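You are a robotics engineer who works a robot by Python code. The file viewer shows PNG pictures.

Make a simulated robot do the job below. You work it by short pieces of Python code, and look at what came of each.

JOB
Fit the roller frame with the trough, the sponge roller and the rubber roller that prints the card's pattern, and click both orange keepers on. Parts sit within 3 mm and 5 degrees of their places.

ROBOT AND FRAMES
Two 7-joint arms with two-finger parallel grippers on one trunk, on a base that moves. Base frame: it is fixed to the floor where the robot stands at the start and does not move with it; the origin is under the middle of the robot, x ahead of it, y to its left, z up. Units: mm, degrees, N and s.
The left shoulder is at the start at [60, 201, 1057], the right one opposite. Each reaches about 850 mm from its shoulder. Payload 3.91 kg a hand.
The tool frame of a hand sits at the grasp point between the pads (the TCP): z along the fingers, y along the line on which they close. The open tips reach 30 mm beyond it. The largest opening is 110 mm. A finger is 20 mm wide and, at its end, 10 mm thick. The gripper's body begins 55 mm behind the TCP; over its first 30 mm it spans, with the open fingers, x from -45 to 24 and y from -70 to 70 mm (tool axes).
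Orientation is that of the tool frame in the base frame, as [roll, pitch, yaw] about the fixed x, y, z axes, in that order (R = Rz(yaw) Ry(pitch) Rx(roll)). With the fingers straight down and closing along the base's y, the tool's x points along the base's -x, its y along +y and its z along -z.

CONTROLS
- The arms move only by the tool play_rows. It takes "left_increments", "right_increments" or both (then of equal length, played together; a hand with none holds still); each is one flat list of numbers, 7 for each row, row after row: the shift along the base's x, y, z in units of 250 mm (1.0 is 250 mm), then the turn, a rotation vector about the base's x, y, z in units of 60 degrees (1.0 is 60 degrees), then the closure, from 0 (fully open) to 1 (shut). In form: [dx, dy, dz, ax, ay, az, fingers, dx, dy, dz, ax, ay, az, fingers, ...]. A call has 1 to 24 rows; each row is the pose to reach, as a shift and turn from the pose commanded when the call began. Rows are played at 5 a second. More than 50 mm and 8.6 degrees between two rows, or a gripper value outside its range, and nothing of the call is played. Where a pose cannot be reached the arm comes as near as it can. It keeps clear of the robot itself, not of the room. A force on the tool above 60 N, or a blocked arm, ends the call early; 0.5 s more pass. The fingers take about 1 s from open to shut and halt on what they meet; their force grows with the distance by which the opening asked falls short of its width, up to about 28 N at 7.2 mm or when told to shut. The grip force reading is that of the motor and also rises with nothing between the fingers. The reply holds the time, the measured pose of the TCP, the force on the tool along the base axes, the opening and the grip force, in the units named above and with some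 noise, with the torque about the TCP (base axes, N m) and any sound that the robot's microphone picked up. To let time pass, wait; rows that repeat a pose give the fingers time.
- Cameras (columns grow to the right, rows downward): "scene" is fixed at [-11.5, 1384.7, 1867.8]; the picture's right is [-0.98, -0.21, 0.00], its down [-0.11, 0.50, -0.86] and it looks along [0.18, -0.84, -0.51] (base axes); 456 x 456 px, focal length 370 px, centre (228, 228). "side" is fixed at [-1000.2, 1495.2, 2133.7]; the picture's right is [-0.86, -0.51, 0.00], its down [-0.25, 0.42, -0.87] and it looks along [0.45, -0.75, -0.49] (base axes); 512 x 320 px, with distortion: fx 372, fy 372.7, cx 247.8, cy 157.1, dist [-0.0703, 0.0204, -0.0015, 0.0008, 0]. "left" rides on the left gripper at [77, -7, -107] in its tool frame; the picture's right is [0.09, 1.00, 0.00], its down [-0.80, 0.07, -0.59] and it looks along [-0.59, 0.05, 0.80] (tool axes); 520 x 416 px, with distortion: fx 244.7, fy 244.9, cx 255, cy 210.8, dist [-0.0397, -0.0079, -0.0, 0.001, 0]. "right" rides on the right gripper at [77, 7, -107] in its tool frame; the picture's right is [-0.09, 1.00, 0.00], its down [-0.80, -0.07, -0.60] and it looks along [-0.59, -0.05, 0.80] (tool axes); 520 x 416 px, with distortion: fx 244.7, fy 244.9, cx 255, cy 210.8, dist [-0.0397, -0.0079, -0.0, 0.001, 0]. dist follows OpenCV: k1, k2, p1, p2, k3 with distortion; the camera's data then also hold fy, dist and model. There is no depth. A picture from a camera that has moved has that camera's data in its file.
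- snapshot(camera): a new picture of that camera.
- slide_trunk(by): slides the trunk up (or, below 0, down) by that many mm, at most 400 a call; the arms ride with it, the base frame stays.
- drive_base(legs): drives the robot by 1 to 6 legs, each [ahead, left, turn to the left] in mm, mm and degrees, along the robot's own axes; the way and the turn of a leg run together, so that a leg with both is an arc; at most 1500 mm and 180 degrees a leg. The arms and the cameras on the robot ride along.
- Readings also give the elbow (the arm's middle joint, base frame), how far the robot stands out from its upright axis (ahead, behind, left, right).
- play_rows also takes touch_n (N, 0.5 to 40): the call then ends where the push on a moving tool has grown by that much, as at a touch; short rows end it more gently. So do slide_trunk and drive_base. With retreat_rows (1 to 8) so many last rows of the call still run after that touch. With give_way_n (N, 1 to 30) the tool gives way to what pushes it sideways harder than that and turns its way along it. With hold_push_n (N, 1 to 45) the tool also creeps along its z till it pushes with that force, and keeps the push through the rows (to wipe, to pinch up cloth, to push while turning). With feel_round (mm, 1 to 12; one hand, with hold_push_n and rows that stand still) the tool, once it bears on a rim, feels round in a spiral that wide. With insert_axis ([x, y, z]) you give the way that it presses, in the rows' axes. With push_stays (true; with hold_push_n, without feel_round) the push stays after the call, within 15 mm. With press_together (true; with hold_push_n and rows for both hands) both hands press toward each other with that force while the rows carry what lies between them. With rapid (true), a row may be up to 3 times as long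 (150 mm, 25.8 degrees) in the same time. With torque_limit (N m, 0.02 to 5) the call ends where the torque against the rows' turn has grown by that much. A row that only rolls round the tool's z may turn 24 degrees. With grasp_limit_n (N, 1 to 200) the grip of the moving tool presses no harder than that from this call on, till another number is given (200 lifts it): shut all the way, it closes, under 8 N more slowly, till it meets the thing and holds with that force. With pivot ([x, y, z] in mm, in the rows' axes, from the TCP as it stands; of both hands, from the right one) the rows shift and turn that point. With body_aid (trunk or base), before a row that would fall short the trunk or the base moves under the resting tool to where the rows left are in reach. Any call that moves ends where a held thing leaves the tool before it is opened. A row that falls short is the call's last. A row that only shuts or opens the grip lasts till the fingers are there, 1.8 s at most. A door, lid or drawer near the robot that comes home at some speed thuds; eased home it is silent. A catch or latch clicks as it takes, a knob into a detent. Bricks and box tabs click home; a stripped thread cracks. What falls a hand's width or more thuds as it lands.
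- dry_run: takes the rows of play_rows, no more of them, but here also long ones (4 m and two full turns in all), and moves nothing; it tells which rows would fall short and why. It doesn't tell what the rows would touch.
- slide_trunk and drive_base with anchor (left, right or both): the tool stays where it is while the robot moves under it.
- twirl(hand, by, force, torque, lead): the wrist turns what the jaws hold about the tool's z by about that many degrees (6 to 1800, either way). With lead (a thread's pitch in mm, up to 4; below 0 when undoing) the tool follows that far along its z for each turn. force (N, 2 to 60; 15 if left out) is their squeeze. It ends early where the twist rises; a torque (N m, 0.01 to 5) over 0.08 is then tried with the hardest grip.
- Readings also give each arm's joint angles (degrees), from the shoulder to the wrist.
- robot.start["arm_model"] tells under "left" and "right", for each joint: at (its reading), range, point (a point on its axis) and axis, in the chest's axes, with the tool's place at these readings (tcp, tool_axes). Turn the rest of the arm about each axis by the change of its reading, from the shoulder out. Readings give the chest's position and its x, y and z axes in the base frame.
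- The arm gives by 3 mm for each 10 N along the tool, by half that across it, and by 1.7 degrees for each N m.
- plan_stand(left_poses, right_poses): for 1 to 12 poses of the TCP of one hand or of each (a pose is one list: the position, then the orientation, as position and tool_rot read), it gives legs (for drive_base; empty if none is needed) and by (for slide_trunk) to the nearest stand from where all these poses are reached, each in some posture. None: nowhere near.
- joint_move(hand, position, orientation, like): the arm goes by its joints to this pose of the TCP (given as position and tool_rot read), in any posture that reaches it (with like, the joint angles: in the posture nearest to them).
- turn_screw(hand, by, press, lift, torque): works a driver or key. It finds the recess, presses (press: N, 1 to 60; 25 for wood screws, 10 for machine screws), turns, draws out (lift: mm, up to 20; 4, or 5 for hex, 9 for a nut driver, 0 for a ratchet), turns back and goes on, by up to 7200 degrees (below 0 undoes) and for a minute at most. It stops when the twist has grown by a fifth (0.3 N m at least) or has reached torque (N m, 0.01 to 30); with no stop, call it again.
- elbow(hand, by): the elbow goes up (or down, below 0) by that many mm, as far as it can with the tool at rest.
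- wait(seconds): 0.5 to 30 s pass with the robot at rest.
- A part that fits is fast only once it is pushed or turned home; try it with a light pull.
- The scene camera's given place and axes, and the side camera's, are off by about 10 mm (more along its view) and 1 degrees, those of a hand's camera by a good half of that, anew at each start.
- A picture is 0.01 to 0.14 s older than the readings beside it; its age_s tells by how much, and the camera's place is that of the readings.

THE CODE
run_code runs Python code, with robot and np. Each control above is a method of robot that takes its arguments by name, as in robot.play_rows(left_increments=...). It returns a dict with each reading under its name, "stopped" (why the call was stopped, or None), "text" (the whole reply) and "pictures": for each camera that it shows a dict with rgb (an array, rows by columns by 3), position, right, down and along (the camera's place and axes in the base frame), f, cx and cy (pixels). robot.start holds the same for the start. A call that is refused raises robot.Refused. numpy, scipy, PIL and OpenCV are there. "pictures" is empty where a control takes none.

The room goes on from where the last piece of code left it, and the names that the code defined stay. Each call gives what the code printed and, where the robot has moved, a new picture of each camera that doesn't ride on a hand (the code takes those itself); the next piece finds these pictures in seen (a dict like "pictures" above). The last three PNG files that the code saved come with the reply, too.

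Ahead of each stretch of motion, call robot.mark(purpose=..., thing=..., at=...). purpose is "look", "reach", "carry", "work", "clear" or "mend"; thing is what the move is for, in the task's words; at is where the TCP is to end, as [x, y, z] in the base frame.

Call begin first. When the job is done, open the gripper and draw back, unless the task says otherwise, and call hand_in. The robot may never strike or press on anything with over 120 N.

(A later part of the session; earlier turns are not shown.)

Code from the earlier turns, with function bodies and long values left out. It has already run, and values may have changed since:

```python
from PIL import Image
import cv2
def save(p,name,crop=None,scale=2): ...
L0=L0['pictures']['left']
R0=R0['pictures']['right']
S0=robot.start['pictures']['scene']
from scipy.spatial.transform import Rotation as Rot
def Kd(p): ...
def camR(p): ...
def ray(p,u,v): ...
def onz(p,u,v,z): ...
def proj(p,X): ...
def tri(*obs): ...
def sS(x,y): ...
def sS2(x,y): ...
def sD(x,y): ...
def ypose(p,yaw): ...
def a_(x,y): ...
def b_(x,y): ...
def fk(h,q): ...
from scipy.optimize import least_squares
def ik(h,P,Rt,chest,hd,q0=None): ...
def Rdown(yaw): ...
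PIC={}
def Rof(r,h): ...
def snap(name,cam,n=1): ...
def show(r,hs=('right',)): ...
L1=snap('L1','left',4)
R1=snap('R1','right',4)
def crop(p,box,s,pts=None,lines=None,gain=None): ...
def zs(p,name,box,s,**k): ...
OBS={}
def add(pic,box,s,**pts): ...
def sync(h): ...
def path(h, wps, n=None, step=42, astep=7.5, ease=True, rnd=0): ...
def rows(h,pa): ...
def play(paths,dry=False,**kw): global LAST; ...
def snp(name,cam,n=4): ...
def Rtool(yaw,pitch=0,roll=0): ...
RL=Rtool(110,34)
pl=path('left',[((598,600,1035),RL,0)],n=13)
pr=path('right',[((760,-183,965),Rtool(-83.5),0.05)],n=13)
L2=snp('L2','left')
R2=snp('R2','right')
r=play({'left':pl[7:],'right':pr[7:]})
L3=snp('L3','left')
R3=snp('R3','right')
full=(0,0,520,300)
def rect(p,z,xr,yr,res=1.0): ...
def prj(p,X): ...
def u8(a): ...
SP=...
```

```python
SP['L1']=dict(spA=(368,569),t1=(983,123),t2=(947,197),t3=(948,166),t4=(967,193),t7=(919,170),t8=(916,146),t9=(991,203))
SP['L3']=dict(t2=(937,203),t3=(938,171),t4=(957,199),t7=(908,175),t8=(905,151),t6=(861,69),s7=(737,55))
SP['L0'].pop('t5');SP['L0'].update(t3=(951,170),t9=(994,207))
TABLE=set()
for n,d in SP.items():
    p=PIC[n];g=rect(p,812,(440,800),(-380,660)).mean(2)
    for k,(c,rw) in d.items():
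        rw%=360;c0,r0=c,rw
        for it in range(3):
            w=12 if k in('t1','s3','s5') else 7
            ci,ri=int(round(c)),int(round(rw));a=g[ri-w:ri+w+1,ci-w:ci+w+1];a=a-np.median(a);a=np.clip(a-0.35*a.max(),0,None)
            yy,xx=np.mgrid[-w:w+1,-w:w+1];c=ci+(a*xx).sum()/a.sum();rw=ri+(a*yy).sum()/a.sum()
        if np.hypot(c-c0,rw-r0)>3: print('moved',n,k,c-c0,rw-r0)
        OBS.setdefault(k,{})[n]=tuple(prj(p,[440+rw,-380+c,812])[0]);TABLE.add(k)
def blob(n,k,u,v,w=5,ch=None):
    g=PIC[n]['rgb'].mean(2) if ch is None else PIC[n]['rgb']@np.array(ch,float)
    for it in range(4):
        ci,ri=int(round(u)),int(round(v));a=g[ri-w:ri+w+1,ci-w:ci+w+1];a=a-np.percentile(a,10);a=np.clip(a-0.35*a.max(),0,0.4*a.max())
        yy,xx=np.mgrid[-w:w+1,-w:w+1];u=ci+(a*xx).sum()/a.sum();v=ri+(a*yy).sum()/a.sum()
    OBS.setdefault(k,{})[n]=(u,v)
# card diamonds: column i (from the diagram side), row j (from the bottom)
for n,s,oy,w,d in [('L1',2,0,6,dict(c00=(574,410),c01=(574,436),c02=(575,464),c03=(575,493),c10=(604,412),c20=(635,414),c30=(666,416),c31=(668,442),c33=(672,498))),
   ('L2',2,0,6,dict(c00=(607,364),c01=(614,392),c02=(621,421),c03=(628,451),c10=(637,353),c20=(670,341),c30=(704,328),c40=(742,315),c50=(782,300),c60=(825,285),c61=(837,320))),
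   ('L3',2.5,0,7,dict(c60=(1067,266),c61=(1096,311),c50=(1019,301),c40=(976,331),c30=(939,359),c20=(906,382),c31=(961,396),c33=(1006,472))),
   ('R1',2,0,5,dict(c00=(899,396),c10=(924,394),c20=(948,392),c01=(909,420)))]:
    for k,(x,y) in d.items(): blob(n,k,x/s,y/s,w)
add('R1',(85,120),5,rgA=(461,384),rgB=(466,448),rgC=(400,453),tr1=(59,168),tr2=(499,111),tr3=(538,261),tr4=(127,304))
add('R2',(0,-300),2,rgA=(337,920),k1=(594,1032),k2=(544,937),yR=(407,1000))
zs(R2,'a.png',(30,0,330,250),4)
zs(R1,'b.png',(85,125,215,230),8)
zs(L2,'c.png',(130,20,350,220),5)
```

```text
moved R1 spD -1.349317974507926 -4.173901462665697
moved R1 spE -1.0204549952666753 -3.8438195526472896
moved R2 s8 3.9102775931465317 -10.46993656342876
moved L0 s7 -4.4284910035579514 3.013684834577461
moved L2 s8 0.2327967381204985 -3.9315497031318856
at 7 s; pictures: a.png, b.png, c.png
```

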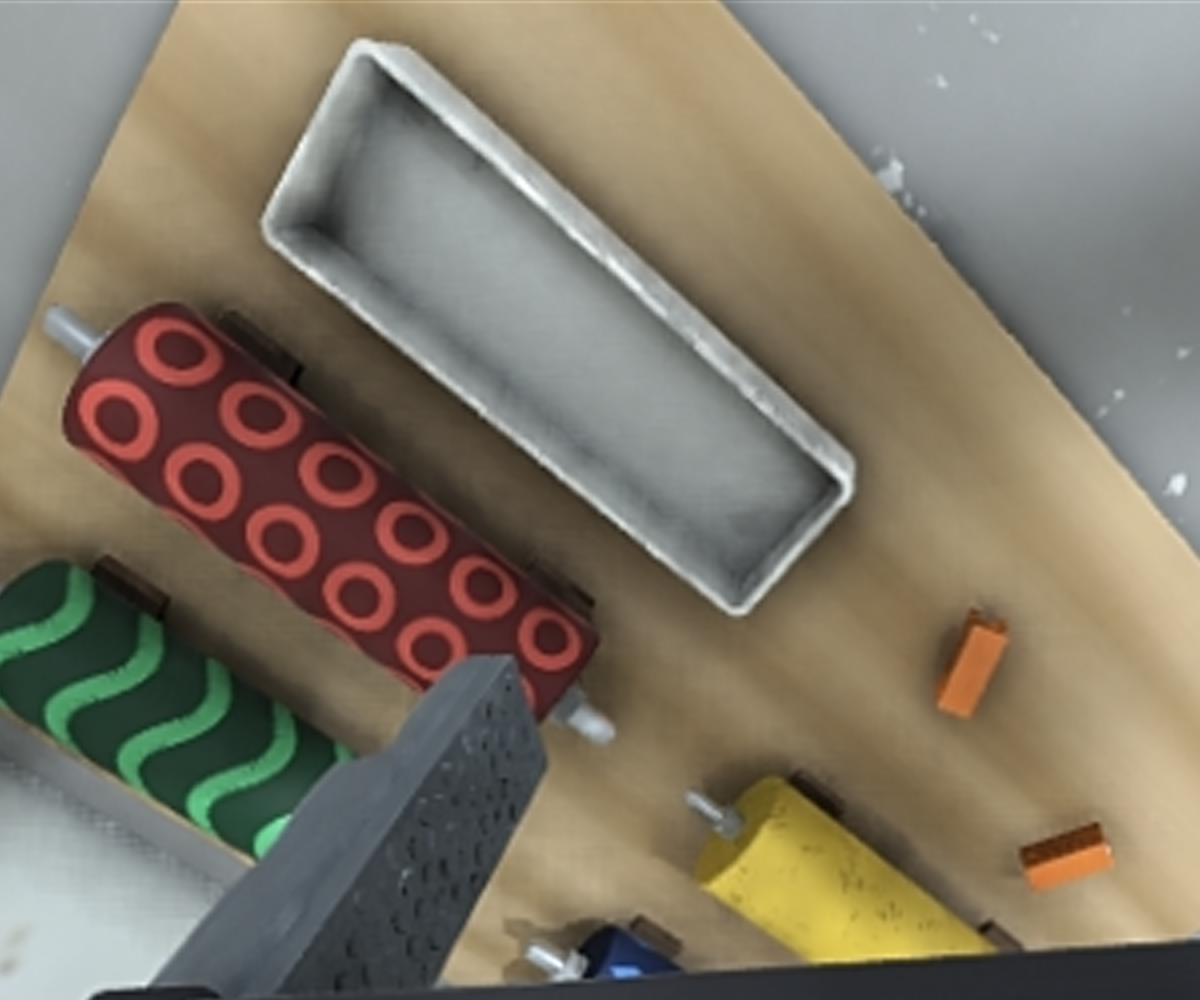

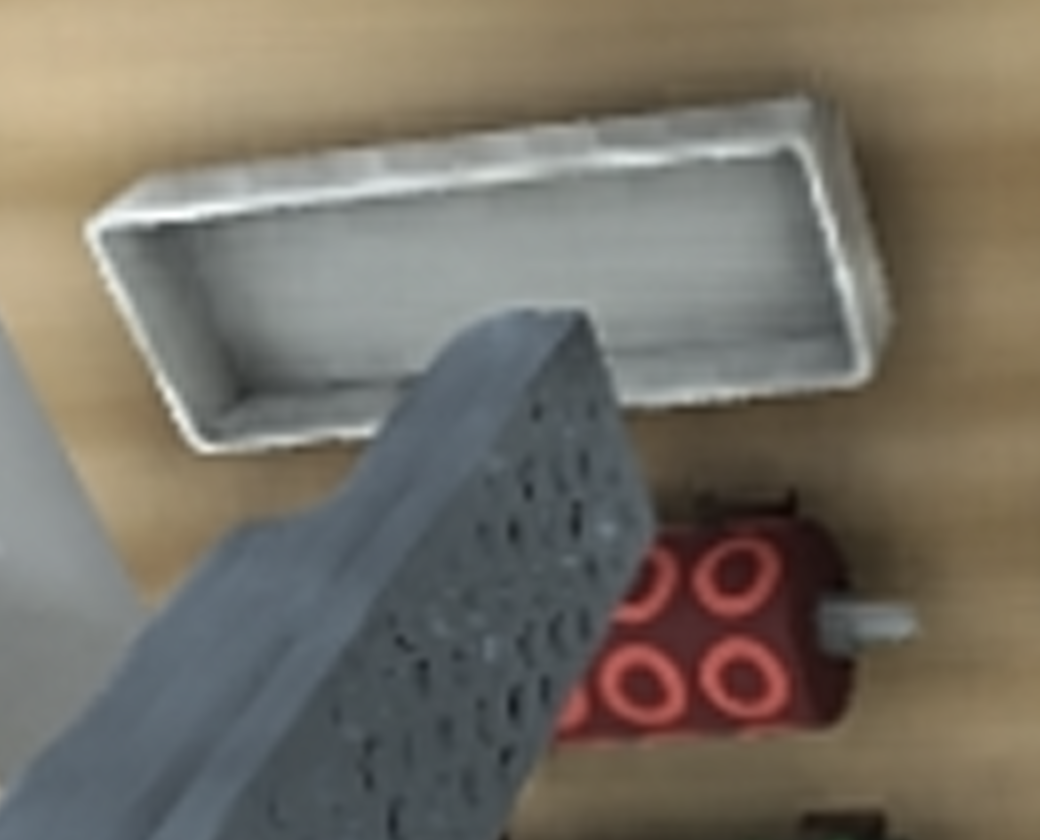

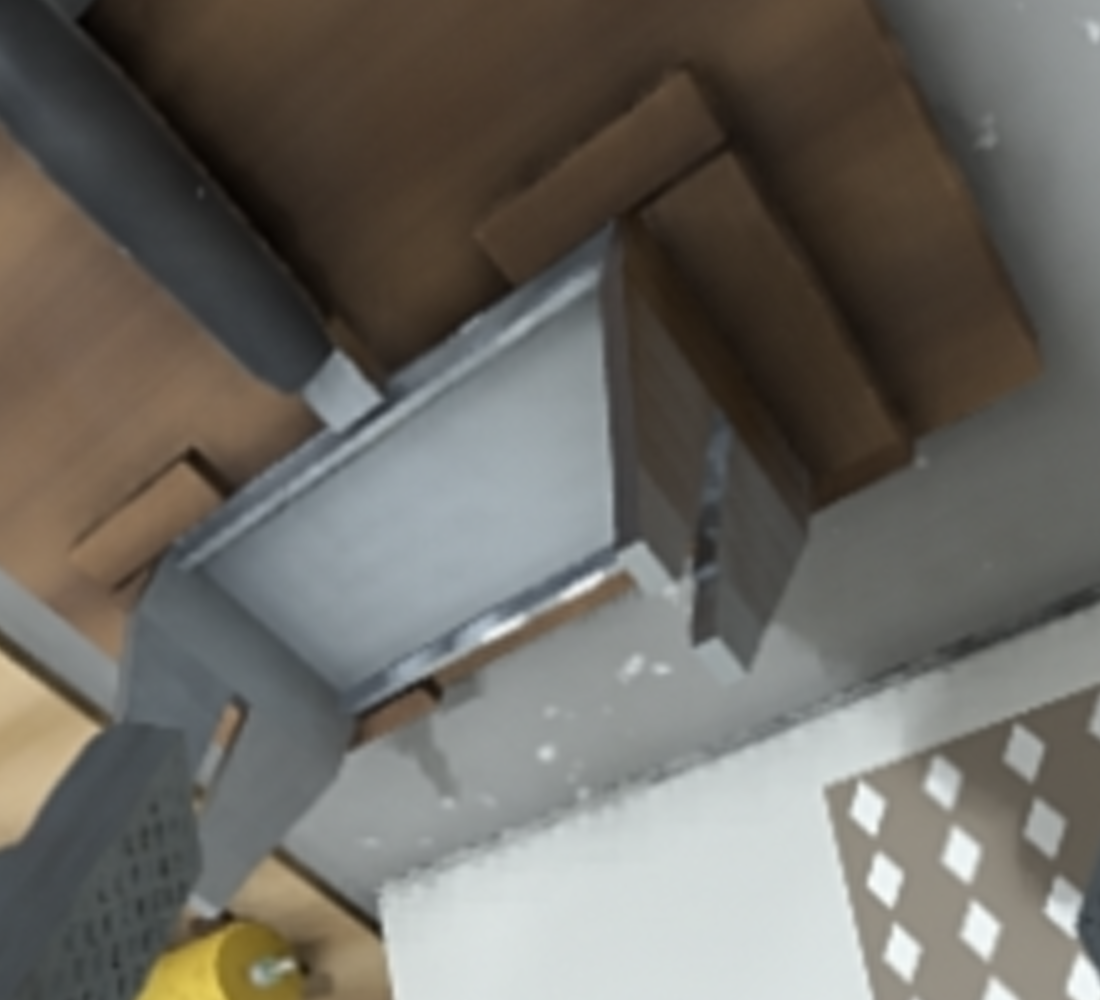

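```python
OBS.pop('s8');TABLE.discard('s8')
add('R1',(85,125),8,rgA=(737,575),rgB=(745,678),rgC=(642,685),tr1=(93,230),tr2=(799,137),tr3=(862,377),tr4=(203,447))
add('R2',(30,0),4,rgA=(549,638),rg1=(179,351),rg2=(260,414),rg3=(337,475),rg4=(411,532),rg5=(482,586),rh1=(118,420),rh2=(202,482),rh3=(282,541),tr1=(361,46),tr2=(848,490),tr3=(738,608),tr4=(268,231),k2=(972,671),k1=(1070,866),yR=(691,797),bR=(533,953))
add('R3',(0,0),2.5,rgA=(456,509),rg1=(363,166),rg2=(386,252),rg3=(406,329),rg4=(425,396),rh1=(279,178),rh2=(309,269),rh3=(335,349),tr1=(684,135),tr2=(699,555),tr3=(577,561),tr4=(508,153))
add('L2',(130,20),5,blkL1=(478,234),blkL2=(684,68),blkR2=(187,459),neckL=(385,400),neckR=(338,432),pLn=(648,570),pLf=(721,662),yL=(292,963))
blob('L2','u1',130+546/5,20+752/5,3);blob('L1','u1',180+285/6,50+697/6,3);blob('R1','u1',370+253/8,70+747/8,3);blob('L3','u1',190+686/7,90+573/7,2);TABLE.add('u1')
NOM={h:(np.array([77,s*7,-107.]),np.mean([camR(p)@p['R'] for p in PIC.values() if p['cam']==h],0)) for h,s in (('left',-1),('right',1))}
for h in NOM:
    U,_,Vt=np.linalg.svd(NOM[h][1]);NOM[h]=(NOM[h][0],U@Vt)
def toolpose(p,mode):
    t,M=NOM[p['cam']]
    Rc=camR(p).T@M;Pc=p['position']-Rc@t
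    w={'pic':0,'tcp':1,'avg':.5}[mode]
    return Pc*(1-w)+p['P']*w,Rot.from_rotvec(w*Rot.from_matrix(p['R']@Rc.T).as_rotvec()).as_matrix()@Rc
def mk(p,P,R,m,e=np.zeros(6)):
    t,M=NOM[p['cam']];q=dict(p)
    R=Rot.from_rotvec(e[3:],degrees=True).as_matrix()@R;P=P+e[:3]
    q['position']=P+R@(t+m[:3]);C=(R@Rot.from_rotvec(m[3:],degrees=True).as_matrix()@M.T).T
    q['right'],q['down'],q['along']=C;q['Pc']=P;q['Rc']=R;return q
def BA(mode='avg',verbose=True,extra=None):
    names=[n for n in PIC if sum(n in o for o in OBS.values() if len(o)>1)>0];keys=[k for k,o in OBS.items() if len(o)>1]
    TP={n:toolpose(PIC[n],mode) for n in names}
    X0=np.array([tri(*[(PIC[n],*uv) for n,uv in OBS[k].items()])[0] for k in keys])
    idx={n:[i for i,k in enumerate(keys) if n in OBS[k]] for n in names};uv={n:np.array([OBS[keys[i]][n] for i in idx[n]]) for n in names}
    tb=[i for i,k in enumerate(keys) if k in TABLE];N=len(names)
    def un(x):
        m={'left':x[:6],'right':x[6:12]};e=x[13:13+6*N].reshape(N,6);X=x[13+6*N:].reshape(-1,3)
        return m,e,X,{n:mk(PIC[n],*TP[n],m[PIC[n]['cam']],e[i]) for i,n in enumerate(names)}
    def f(x):
        m,e,X,C=un(x);o=[]
        for n in names:
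            d=((prj(C[n],X[idx[n]])-uv[n])/0.3).ravel();o.append(np.sign(d)*np.sqrt(8*(np.sqrt(1+d*d/4)-1)))
        o+=[(e/np.array([.8,.8,.8,.12,.12,.12])).ravel(),x[:12]/np.tile([4,4,4,.6,.6,.6],2),(X[tb,2]-x[12])/.1]
        if extra: o.append(extra(m,dict(zip(keys,X))))
        return np.concatenate(o)
    s=least_squares(f,np.r_[np.zeros(12),815,np.zeros(6*N),X0.ravel()],x_scale='jac',max_nfev=25)
    m,e,X,C=un(s.x);sd=np.sqrt(np.diag(np.linalg.inv(s.jac.T@s.jac)))
    with np.printoptions(precision=2):
        print(mode,'cost',round(s.cost,1),'table z',round(s.x[12],1),m,'sd',sd[:13])
        if verbose:
            for i,n in enumerate(names):
                d=np.linalg.norm(prj(C[n],X[idx[n]])-uv[n],axis=1);print(n,e[i],'rms',round(np.sqrt((d**2).mean()),2),[(keys[idx[n][j]],round(d[j],1)) for j in np.where(d>0.9)[0]])
    return m,dict(zip(keys,X)),C
for mode in ('pic','tcp','avg'): MC,PT,C=BA(mode)
for k in PT:
    if k not in TABLE and k[0]!='c': print(k,PT[k])
```

```text
pic cost 163.1 table z 820.1 {'left': array([-0.63, -3.2 ,  1.97, -0.24,  0.01,  0.38]), 'right': array([-7.66, -0.14,  0.05, -0.41,  0.08, -0.26])} sd [1.09 1.23 2.32 0.09 0.11 0.14 1.24 1.1  2.14 0.13 0.14 0.14 1.92]
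L1 [ 0.05 -0.6  -0.39  0.02  0.1  -0.04] rms 0.24 []
R1 [ 0.03  0.68  0.64  0.06 -0.03 -0.01] rms 1.93 [('tr2', np.float64(1.0)), ('u1', np.float64(11.3))]
L0 [-0.23  0.52  0.2   0.01  0.02 -0.03] rms 0.19 []
R0 [ 0.06 -0.71 -0.15 -0.09  0.03 -0.09] rms 0.24 []
L2 [ 0.16 -0.1   0.18  0.   -0.05  0.05] rms 0.25 []
R2 [-0.13  0.05  0.19 -0.02 -0.03  0.02] rms 0.36 []
L3 [-0.03 -0.03  0.   -0.1   0.04 -0.02] rms 0.22 []
R3 [ 0.08  0.19 -0.69 -0.03  0.08  0.1 ] rms 0.22 []
tcp cost 169.1 table z 823.0 {'left': array([-1.27, -2.78,  2.9 , -0.22,  0.01,  0.42]), 'right': array([-8.45, -0.52, -1.59, -0.47,  0.12, -0.29])} sd [1.09 1.23 2.32 0.09 0.11 0.14 1.24 1.1  2.14 0.13 0.14 0.14 1.92]
L1 [ 0.57 -0.21 -0.55  0.09  0.09 -0.04] rms 0.23 []
R1 [-0.22  0.21  0.16  0.03  0.03 -0.05] rms 1.95 [('tr2', np.float64(1.0)), ('u1', np.float64(11.4))]
L0 [-0.41  0.07 -0.05 -0.04  0.06 -0.08] rms 0.19 []
R0 [ 0.42  0.24  0.09  0.03 -0.04 -0.02] rms 0.26 []
L2 [-0.46  0.84  0.01 -0.01 -0.01  0.08] rms 0.25 []
R2 [ 0.84 -0.69  0.49 -0.08 -0.13 -0.14] rms 0.35 []
L3 [-0.14 -0.58  0.52 -0.14  0.03 -0.01] rms 0.21 []
R3 [-0.61  0.12 -0.68 -0.05  0.1   0.22] rms 0.23 []
avg cost 163.6 table z 821.5 {'left': array([-0.95, -2.99,  2.43, -0.23,  0.01,  0.4 ]), 'right': array([-8.05, -0.33, -0.78, -0.44,  0.1 , -0.28])} sd [1.09 1.23 2.32 0.09 0.11 0.14 1.24 1.1  2.14 0.13 0.14 0.14 1.92]
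L1 [ 0.31 -0.41 -0.47  0.06  0.1  -0.04] rms 0.24 []
R1 [-0.09  0.45  0.4   0.04  0.   -0.03] rms 1.94 [('tr2', np.float64(1.0)), ('u1', np.float64(11.3))]
L0 [-0.32  0.3   0.08 -0.02  0.04 -0.05] rms 0.19 []
R0 [ 0.24 -0.24 -0.03 -0.03 -0.   -0.06] rms 0.24 []
L2 [-0.15  0.37  0.1  -0.   -0.03  0.07] rms 0.25 []
R2 [ 0.36 -0.32  0.34 -0.05 -0.08 -0.06] rms 0.35 []
L3 [-0.09 -0.31  0.26 -0.12  0.03 -0.02] rms 0.21 []
R3 [-0.27  0.15 -0.68 -0.04  0.09  0.16] rms 0.23 []
pRn [673.4 275.9 950. ]
pRf [699.9 278.1 950.1]
pLn [657.8 449.7 950.1]
pLf [683.9 452.  950.2]
neckR [640.1 352.  855. ]
neckL [638.4 369.6 855.7]
blkR1 [632.5 244.3 850.7]
blkR2 [626.4 303.5 851.4]
blkL1 [616.7 414.8 851.9]
blkL2 [610.7 473.2 851.5]
mat [641.4 160.  829.2]
yL [825.1 158.4 856. ]
k1 [757.5  90.7 844.3]
k2 [735.3  -3.7 845.1]
d1 [922.    6.1 866.2]
d2 [919.2  31.1 866.2]
d3 [916.7  55.4 866.4]
yR [840.2 -36.  859.9]
brdR [552.7 202.  841.7]
rgA [ 825.5 -109.6  868.1]
tr1 [ 743.  -241.1  856.9]
tr2 [723.3 -81.1 858.8]
tr3 [777.6 -75.3 857.6]
tr4 [ 796.6 -234.4  856.4]
rg1 [ 837.  -231.5  868.2]
rg2 [ 834.8 -207.3  867.7]
rg3 [ 832.6 -182.9  868.1]
rg4 [ 830.1 -158.7  868.2]
rh1 [ 855.6 -229.8  883.5]
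rh2 [ 853.5 -205.4  883.3]
rh3 [ 851.3 -181.   883.5]
at 7 s; pictures: none, as the robot has not moved
```

```python
OBS['u1'].pop('R1')
Image.fromarray(np.vstack([np.hstack([crop(R0,(135,150,185,210),10),crop(R2,(330,135,380,195),10)]),np.hstack([crop(L0,(135,150,185,210),10),crop(L2,(330,165,380,225),10)])])).save('a.png')
sc={'L0':[(92,291),(176,297),(376,305),(449,306)],'R0':[(67,273),(143,269),(347,257),(433,251)]}
Image.fromarray(np.vstack([np.hstack([crop(PIC[n],(u-15,v-15,u+15,v+15),10) for u,v in l]) for n,l in sc.items()])).save('b.png')
```

```text
at 7 s; pictures: a.png, b.png
```

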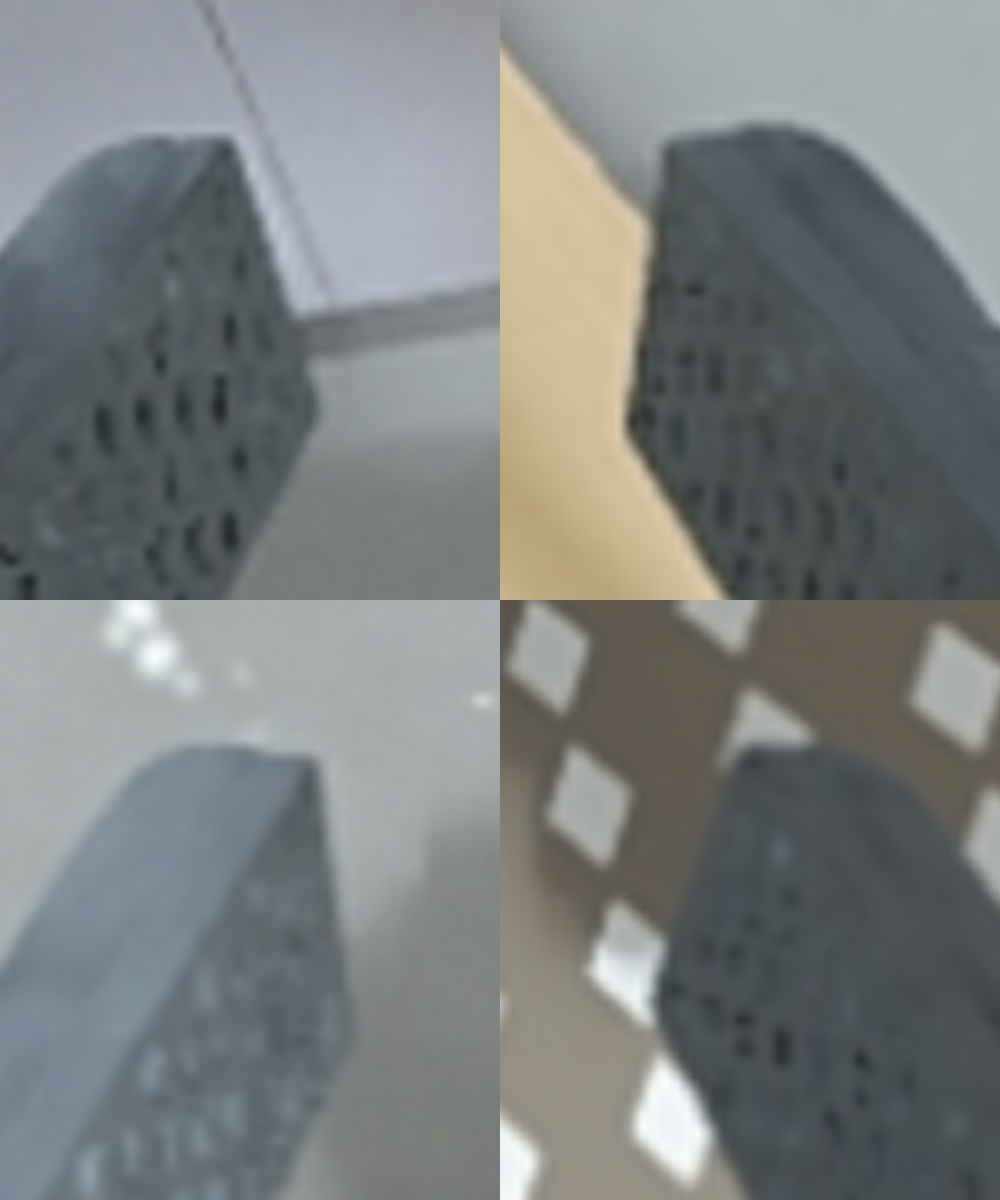

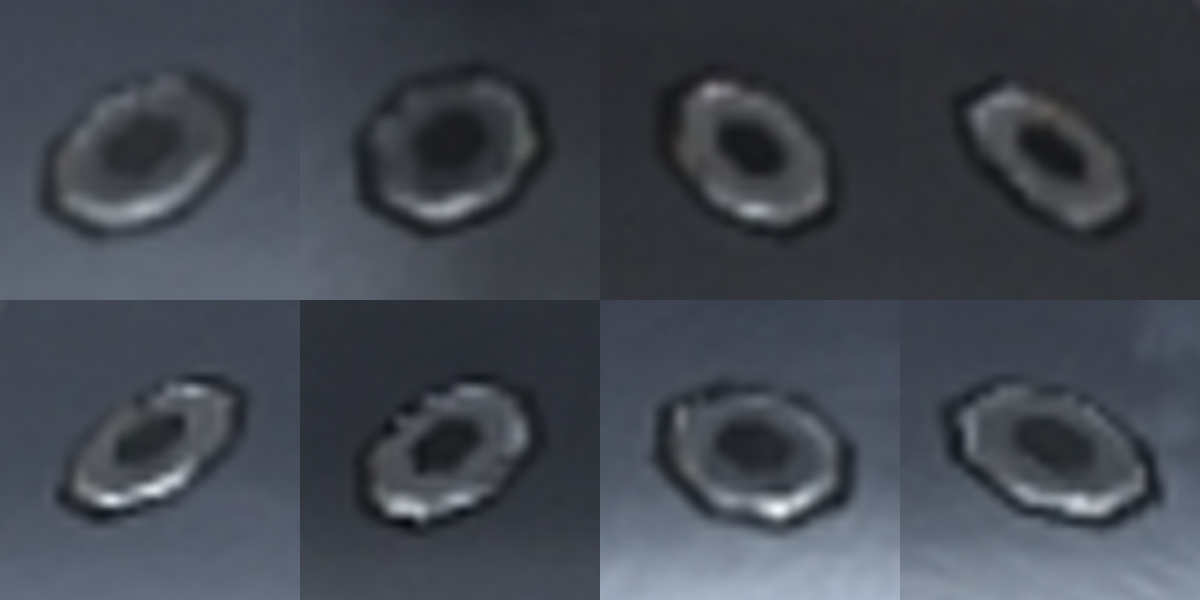

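```python
TIP={'right':np.array([(158.1,163.8),(167.0,191.3),(346.8,149.5),(342.5,178.0)]),'left':np.array([(166.6,165.8),(170.5,193.3),(353.8,180.3),(345.2,205.8)])}
SCR={'left':np.array([(91.4,291.3),(176,296.5),(376.1,305.1),(449.1,306.2)]),'right':np.array([(67.2,272.2),(142.7,268.7),(347.2,256.7),(433.1,250.7)])}
def tcam(h,m): return mk({'left':L1,'right':R1}[h],np.zeros(3),np.eye(3),m[h])
def extra(m,X,pr=False):
    o=[];cs={h:tcam(h,m) for h in m}
    A=[];b=[];Bs=[]
    for j,(s,k) in enumerate([(-1,2),(-1,3),(1,3),(1,2)]):
        B=np.zeros((3,4));B[0,0]=1;B[2,1]=1;B[1,k]=s;Bs.append(B)
        for h in cs:
            c,r=ray(cs[h],*SCR[h][j]);M=np.eye(3)-np.outer(r,r);A.append(M@B);b.append(M@c)
    v=np.linalg.lstsq(np.vstack(A),np.concatenate(b),rcond=None)[0]
    T={}
    for h in cs:
        o.append(((prj(cs[h],[B@v for B in Bs])-SCR[h])/0.3).ravel())
        t=[]
        for j in range(4):
            c,r=ray(cs[h],*TIP[h][j]);y=55.05*(1 if j>1 else -1);t.append(c+r*(y-c[1])/r[1])
        T[h]=np.array(t)
    a=np.mean([T[h][:,0]*[1,-1,1,-1] for h in T]);z=np.mean([T[h][:,2] for h in T])
    for h in cs: o.append(((prj(cs[h],[(a,-55.05,z),(-a,-55.05,z),(a,55.05,z),(-a,55.05,z)])-TIP[h])/0.4).ravel())
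    o.append([(z-30)/1.0])
    if pr: print(v,T,a,z,np.concatenate(o))
    return np.concatenate(o)
extra(MC,PT,True)
MC,PT,C=BA('avg',extra=extra);extra(MC,PT,True)
for k in PT:
    if k not in TABLE and k[0]!='c': print(k,PT[k])
```

```text
[ 27.1 -71.3  42.5  23.3] {'left': array([[ 10.1, -55. ,  23.4],
       [ -8.6, -55. ,  23.4],
       [  9.8,  55. ,  22.6],
       [ -8.3,  55. ,  21.8]]), 'right': array([[ 10.8, -55. ,  25.4],
       [ -8.1, -55. ,  24.8],
       [ 11.2,  55. ,  23.4],
       [ -7.4,  55. ,  23.8]])} 9.2979254629575 23.58223669153982 [  9.4 -10.6   7.8 -10.6   2.4 -11.4   0.5 -10.2 -13.9  11.4 -13.2  11.8
  -7.4  11.5  -5.4  10.9   0.7   2.9   0.5   2.   -2.   -0.2  -3.1  -0.8
  -0.4   9.3  -0.    6.6  -1.4   7.5  -0.7   7.3  -6.4]
avg cost 72.0 table z 818.1 {'left': array([-1.61, -3.19,  8.51, -0.2 , -0.07,  0.36]), 'right': array([-9.65, -0.81,  3.44, -0.45,  0.12, -0.37])} sd [0.23 0.2  0.89 0.05 0.1  0.06 0.25 0.14 0.89 0.05 0.1  0.06 0.89]
L1 [ 0.16 -1.06  0.09 -0.01  0.1  -0.07] rms 0.19 []
R1 [-0.31  0.8  -0.23  0.03  0.03 -0.05] rms 0.28 [('tr2', np.float64(0.9))]
L0 [ 0.36  0.28  0.38 -0.04 -0.03 -0.1 ] rms 0.21 []
R0 [ 0.39  0.02  0.04  0.01 -0.03 -0.04] rms 0.27 []
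L2 [-0.84  0.12  0.31  0.03 -0.05  0.04] rms 0.24 []
R2 [ 0.23 -0.43 -0.   -0.07 -0.08 -0.08] rms 0.35 []
L3 [-0.2   0.27  0.06 -0.08 -0.   -0.02] rms 0.19 []
R3 [ 0.22 -0.   -0.65 -0.05  0.07  0.16] rms 0.23 []
[ 23.3 -64.1  44.9  24.7] {'left': array([[  9.6, -55. ,  28.7],
       [ -9.1, -55. ,  28.8],
       [  8.8,  55. ,  29. ],
       [ -9.4,  55. ,  28.2]]), 'right': array([[  9.5, -55. ,  28.8],
       [ -9.3, -55. ,  28.4],
       [  9.3,  55. ,  28.6],
       [ -9.4,  55. ,  29. ]])} 9.297426513648922 28.693612024174065 [-0.1 -0.4  0.3  0.1 -0.2 -0.3 -0.1  0.6 -0.4 -0.1  0.   0.   0.5  0.1
 -0.4 -0.1  0.1  1.3  0.   0.9  1.1 -1.1 -0.5 -1.2  0.1  1.2  0.4 -0.8
 -0.1 -0.2  0.4  0.2 -1.3]
pRn [673.9 275.1 946.1]
pRf [700.2 277.3 946.3]
pLn [658.2 447.9 946.3]
pLf [684.1 450.1 946.5]
neckR [640.7 350.7 851.9]
neckL [639.  368.2 852.6]
blkR1 [633.2 243.6 847.3]
blkR2 [627.1 302.4 848.1]
blkL1 [617.4 413.1 848.9]
blkL2 [611.5 471.1 848.1]
mat [642.1 159.6 825.9]
yL [824.8 158.1 852.9]
k1 [757.8  90.6 841. ]
k2 [735.8  -3.4 841.9]
d1 [921.3   6.7 863.4]
d2 [918.5  31.6 863.4]
d3 [916.   55.8 863.5]
yR [840.4 -35.4 856.5]
brdR [553.7 201.3 838.4]
rgA [ 825.8 -108.7  864.7]
tr1 [ 743.8 -239.7  853.6]
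tr2 [724.  -80.5 855.4]
tr3 [778.  -74.6 854.2]
tr4 [ 797.2 -233.   853.1]
rg1 [ 837.5 -230.1  864.8]
rg2 [ 835.2 -206.   864.4]
rg3 [ 833.  -181.7  864.8]
rg4 [ 830.4 -157.6  864.9]
rh1 [ 856.  -228.3  880.2]
rh2 [ 853.8 -204.   879.9]
rh3 [ 851.6 -179.8  880.1]
at 7 s; pictures: none, as the robot has not moved
```

```python
def axes(a): a=np.radians(a);return np.array([np.cos(a),np.sin(a),0]),np.array([-np.sin(a),np.cos(a),0]),np.array([0,0,1.])
def plane(p,O,eu,ev,ur,vr,s,grid=10,gain=None):
    us=np.arange(int((ur[1]-ur[0])*s))/s+ur[0];vs=np.arange(int((vr[1]-vr[0])*s))/s+vr[0]
    U,V=np.meshgrid(us,vs);P=(np.array(O)+U[...,None]*eu+V[...,None]*ev).reshape(-1,3)
    uv=prj(p,P).astype(np.float32).reshape(U.shape+(2,))
    b=cv2.remap(np.asarray(p['rgb'],np.float32),uv[...,0],uv[...,1],cv2.INTER_CUBIC)
    if gain: b=(b-gain[0])*255/(gain[1]-gain[0])
    if not grid: return b
    b=np.ascontiguousarray(u8(b))
    for u in np.arange(np.ceil(ur[0]/grid)*grid,ur[1],grid):
        for v in np.arange(np.ceil(vr[0]/grid)*grid,vr[1],grid):
            cv2.circle(b,(int(round((u-ur[0])*s)),int(round((v-vr[0])*s))),1,(255,0,0) if (u==0 or v==0) else (0,0,255),-1)
    return b
def sv(n,*ims,h=False): Image.fromarray((np.hstack if h else np.vstack)([u8(i) for i in ims])).save(n)
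TC=np.mean([PT['tr%d'%i] for i in (1,2,3,4)],0);print(TC)
ex,ey,ez=axes(7.0)
sv('a.png',*[plane(C[n],TC,ey,ex,(-100,100),(-40,40),5) for n in ('R1','R2','R3')])
FC=np.array([679.1,362.6,0]);FA=5.3;fx,fy,ez=axes(FA)
sv('b.png',*[plane(C[n],FC+946.3*ez,fy,fx,(-100,100),(-30,30),6) for n in ('L1','L2','R1')])
sv('c.png',*[plane(C[n],FC+844*ez,fy,fx,(-110,110),(-50,50),4) for n in ('L1','L2','R1')])
```

```text
[ 760.8 -156.9  854.1]
at 7 s; pictures: a.png, b.png, c.png
```

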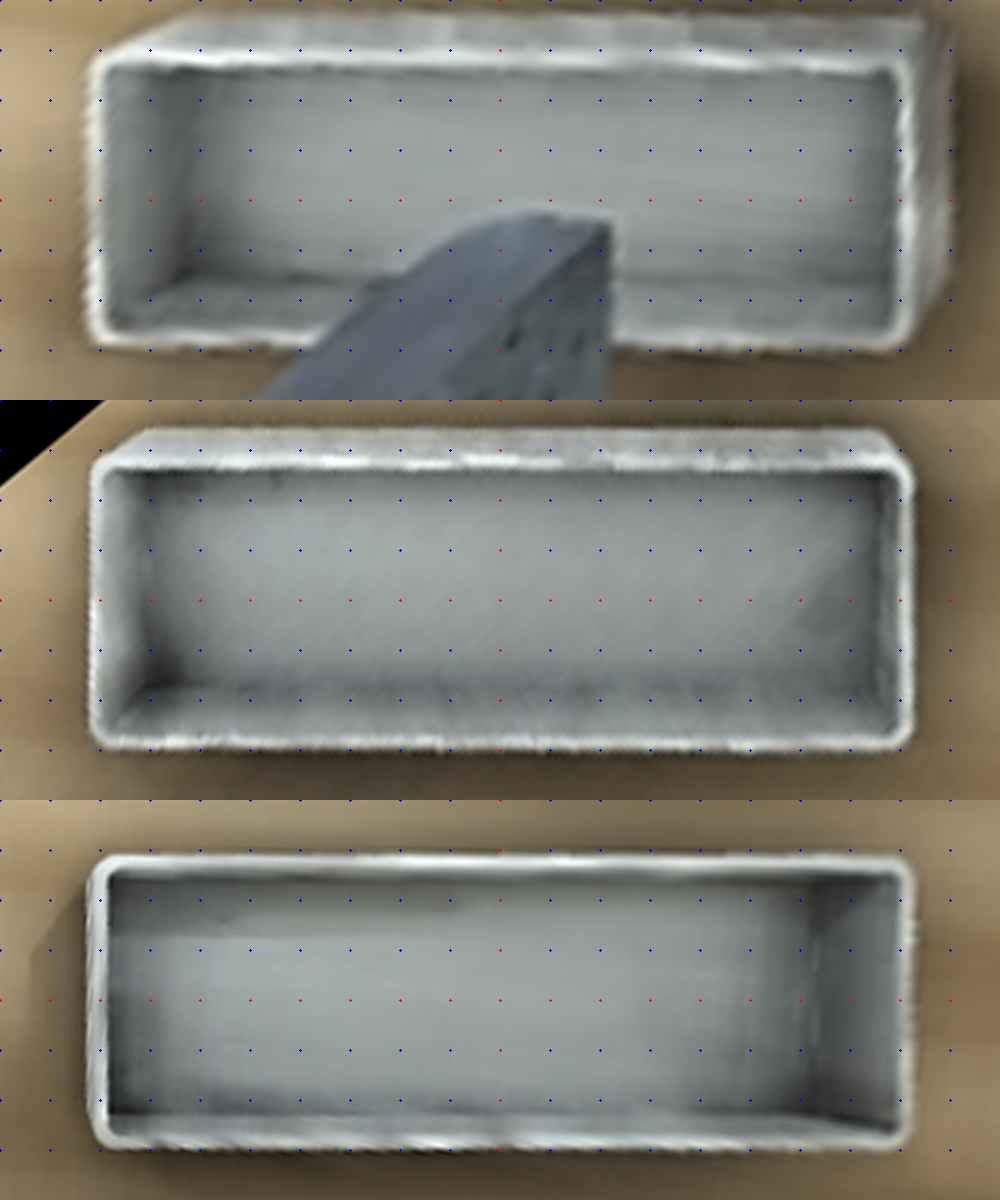

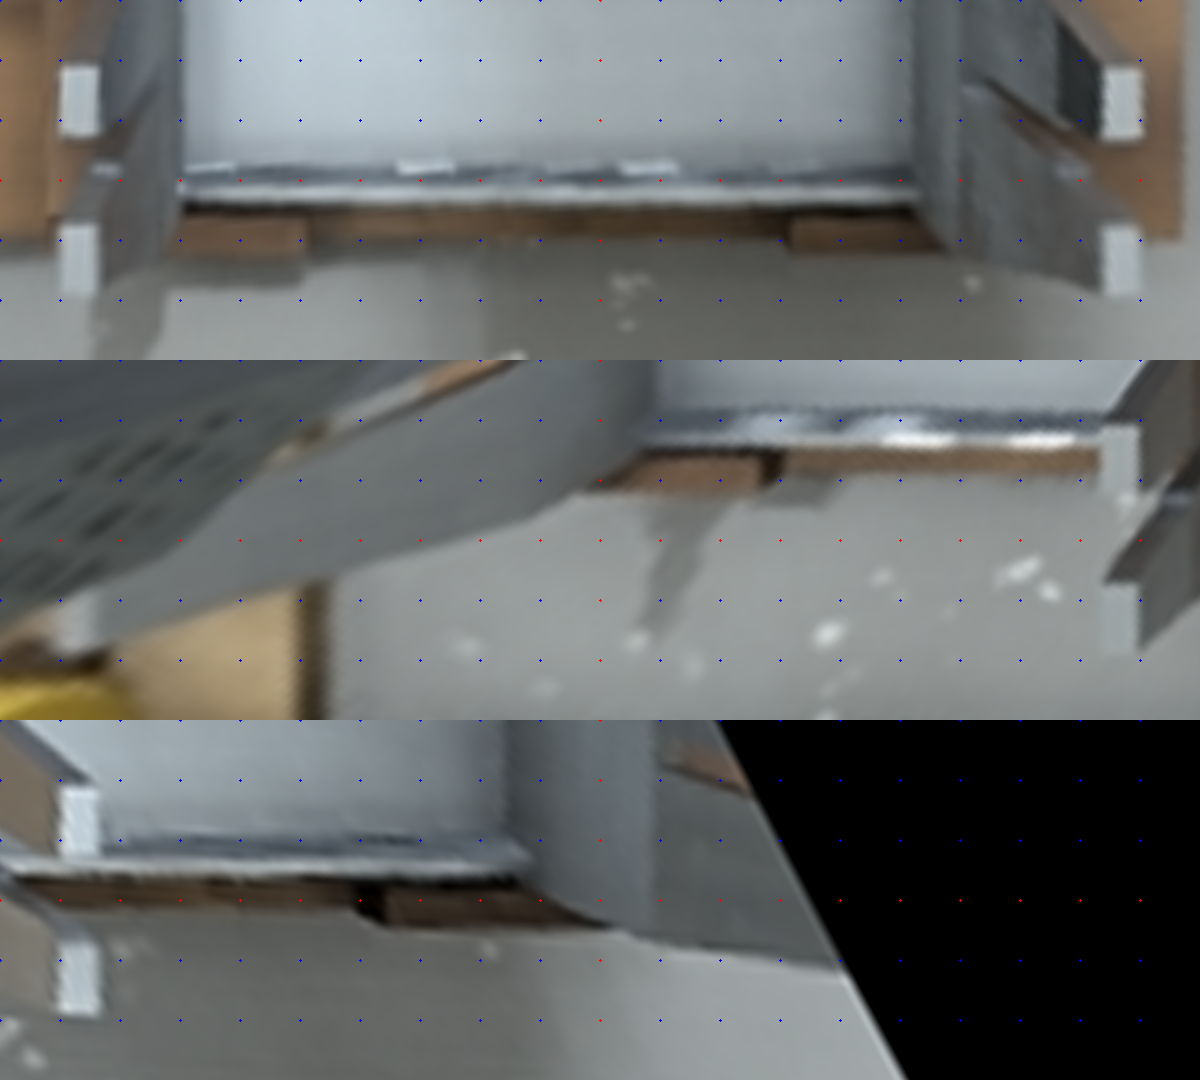

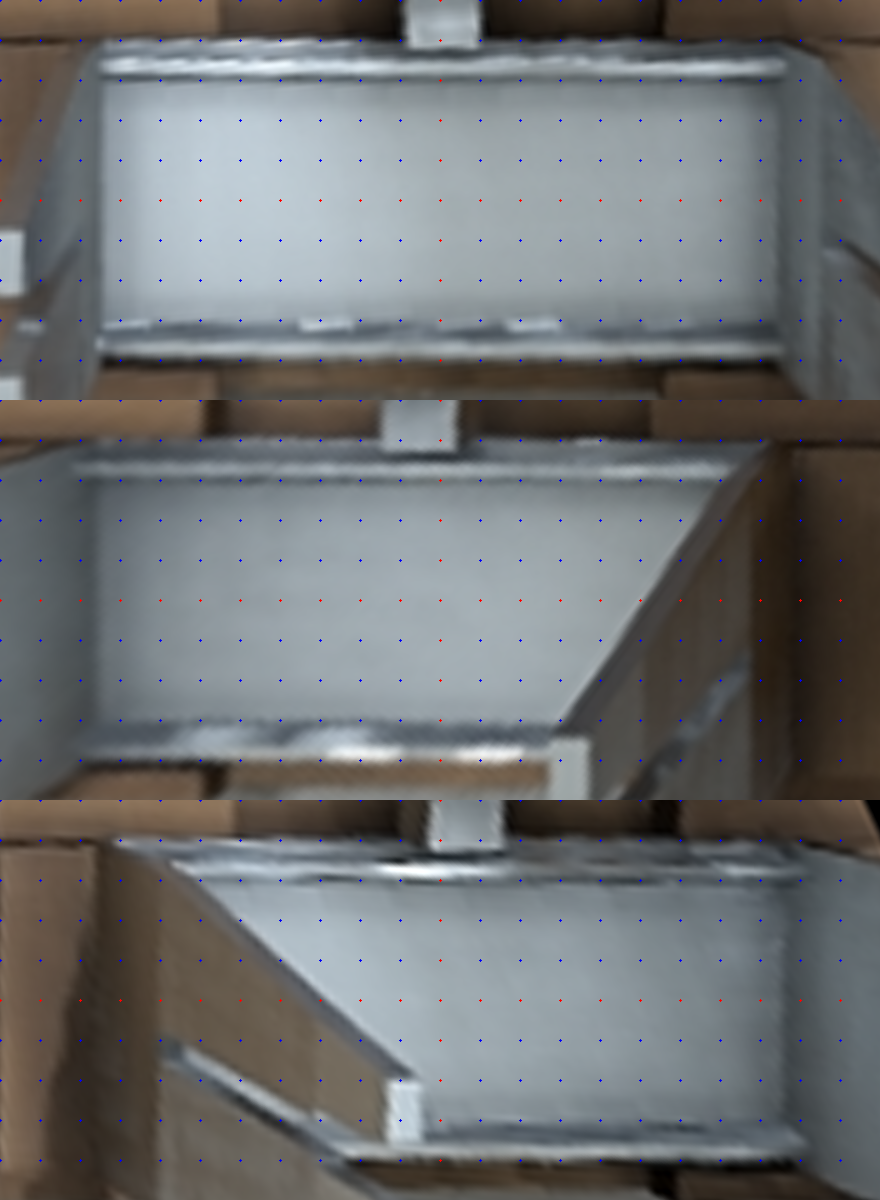

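```python
def eul(R): return Rot.from_matrix(R).as_euler('xyz',degrees=True)
def cal(n): 
    p=PIC[n];C[n]=mk(p,*toolpose(p,'avg'),MC[p['cam']]);return C[n]
print(C['R3']['Pc'],eul(C['R3']['Rc']),toolpose(R3,'pic')[0])
robot.mark(purpose='reach',thing='trough',at=[761,-156.5,866])
r=play({'right':path('right',[((761.3,-157,905),Rtool(-83.2),0.27),((761.3,-156.5,866),None,0.27)],step=30,rnd=0.6)})
R4=snp('R4','right');cal('R4');print(toolpose(R4,'pic')[0],eul(toolpose(R4,'pic')[1]))
zs(R4,'a.png',full,2.5)
ex,ey,ez=axes(6.85)
sv('b.png',plane(C['R4'],TC,ey,ex,(-100,100),(-50,50),5))
```

```text
[ 758.1 -183.3  964.7] [179.7  -0.1 -83.1] [ 757.  -183.5  965. ]
t 8.5 stopped None
right [758.0, -156.4, 864.7] [179.7, -0.2, -83.2] F [0.1, 0.0, 0.1] T [-0.02, 0.01, -0.02] w 82.1 0.0
  | right joints allow a turn about the tool's z of: [330.0, -100.0]
R4 cam in tool [  77.7    5.2 -108. ]
[ 759.9 -156.7  865.8] [179.7  -0.1 -83.3]
at 9 s; pictures: scene, side, a.png, b.png
```

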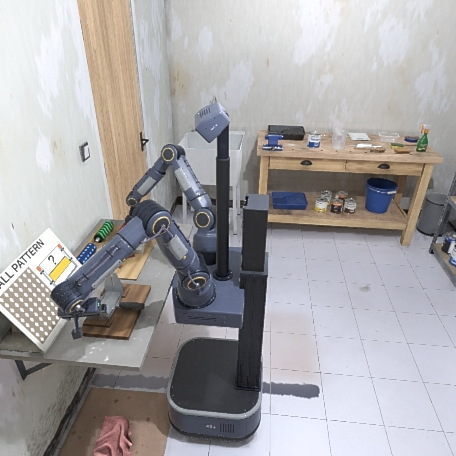

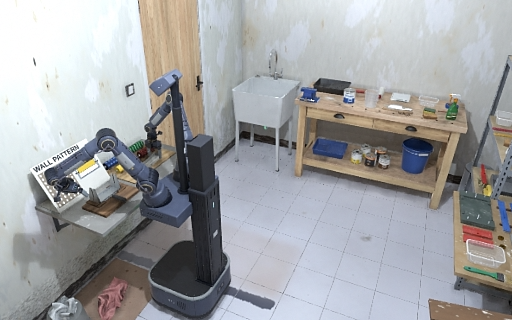

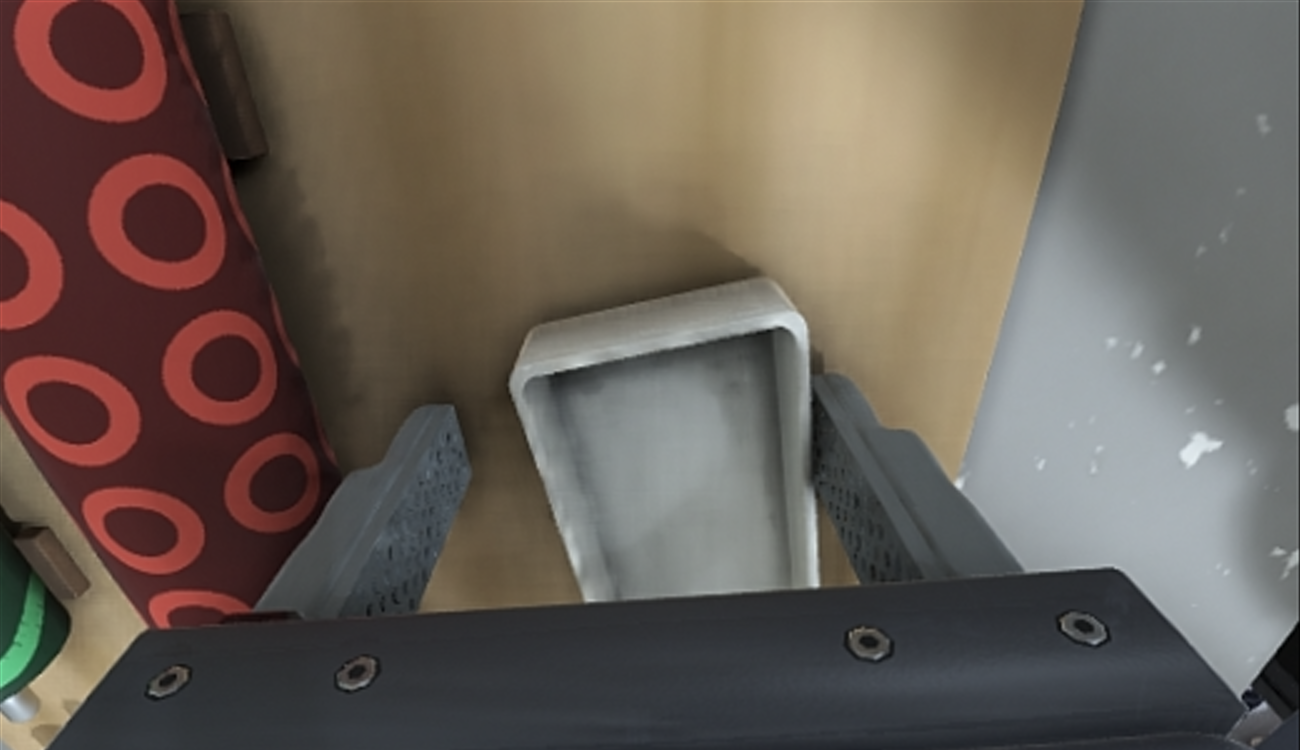

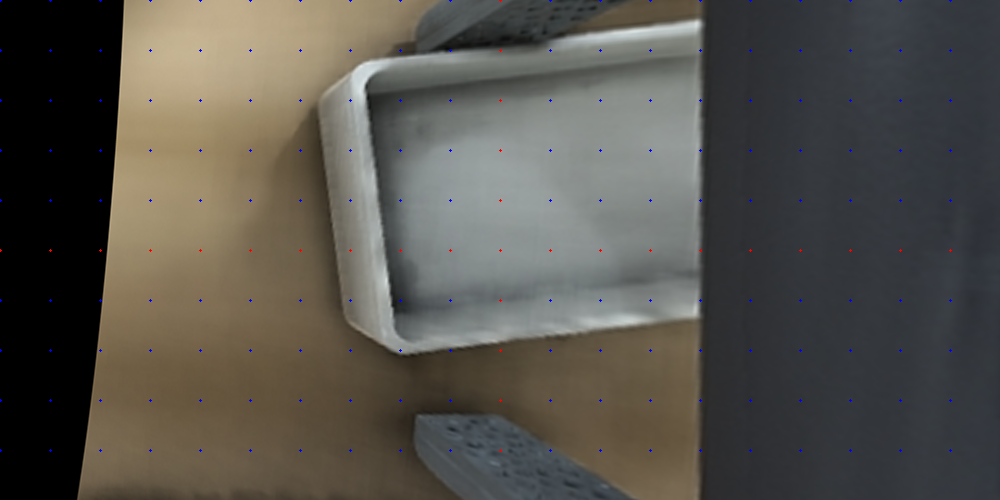

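```python
R4b=snp('R4b','right');cal('R4b');print(np.abs(R4b['rgb']-R4['rgb']).mean())
L4=snp('L4','left');cal('L4')
sv('a.png',crop(S0,(65,205,175,290),5),crop(seen['scene'],(65,205,175,290),5),h=True)
sv('c.png',crop(L3,(180,90,320,280),4),crop(L4,(180,90,320,280),4),h=True)
TC2=np.array([736.2,-104.6,854.1]);ex,ey,ez=axes(13.75)
sv('b.png',plane(C['R4b'],TC2,ey,ex,(-100,0),(-50,50),9))
```

```text
R4b cam in tool [  77.7    5.2 -108. ]
3.285265270586785
L4 cam in tool [  78.2   -7.9 -105.7]
at 9 s; pictures: a.png, c.png, b.png
```

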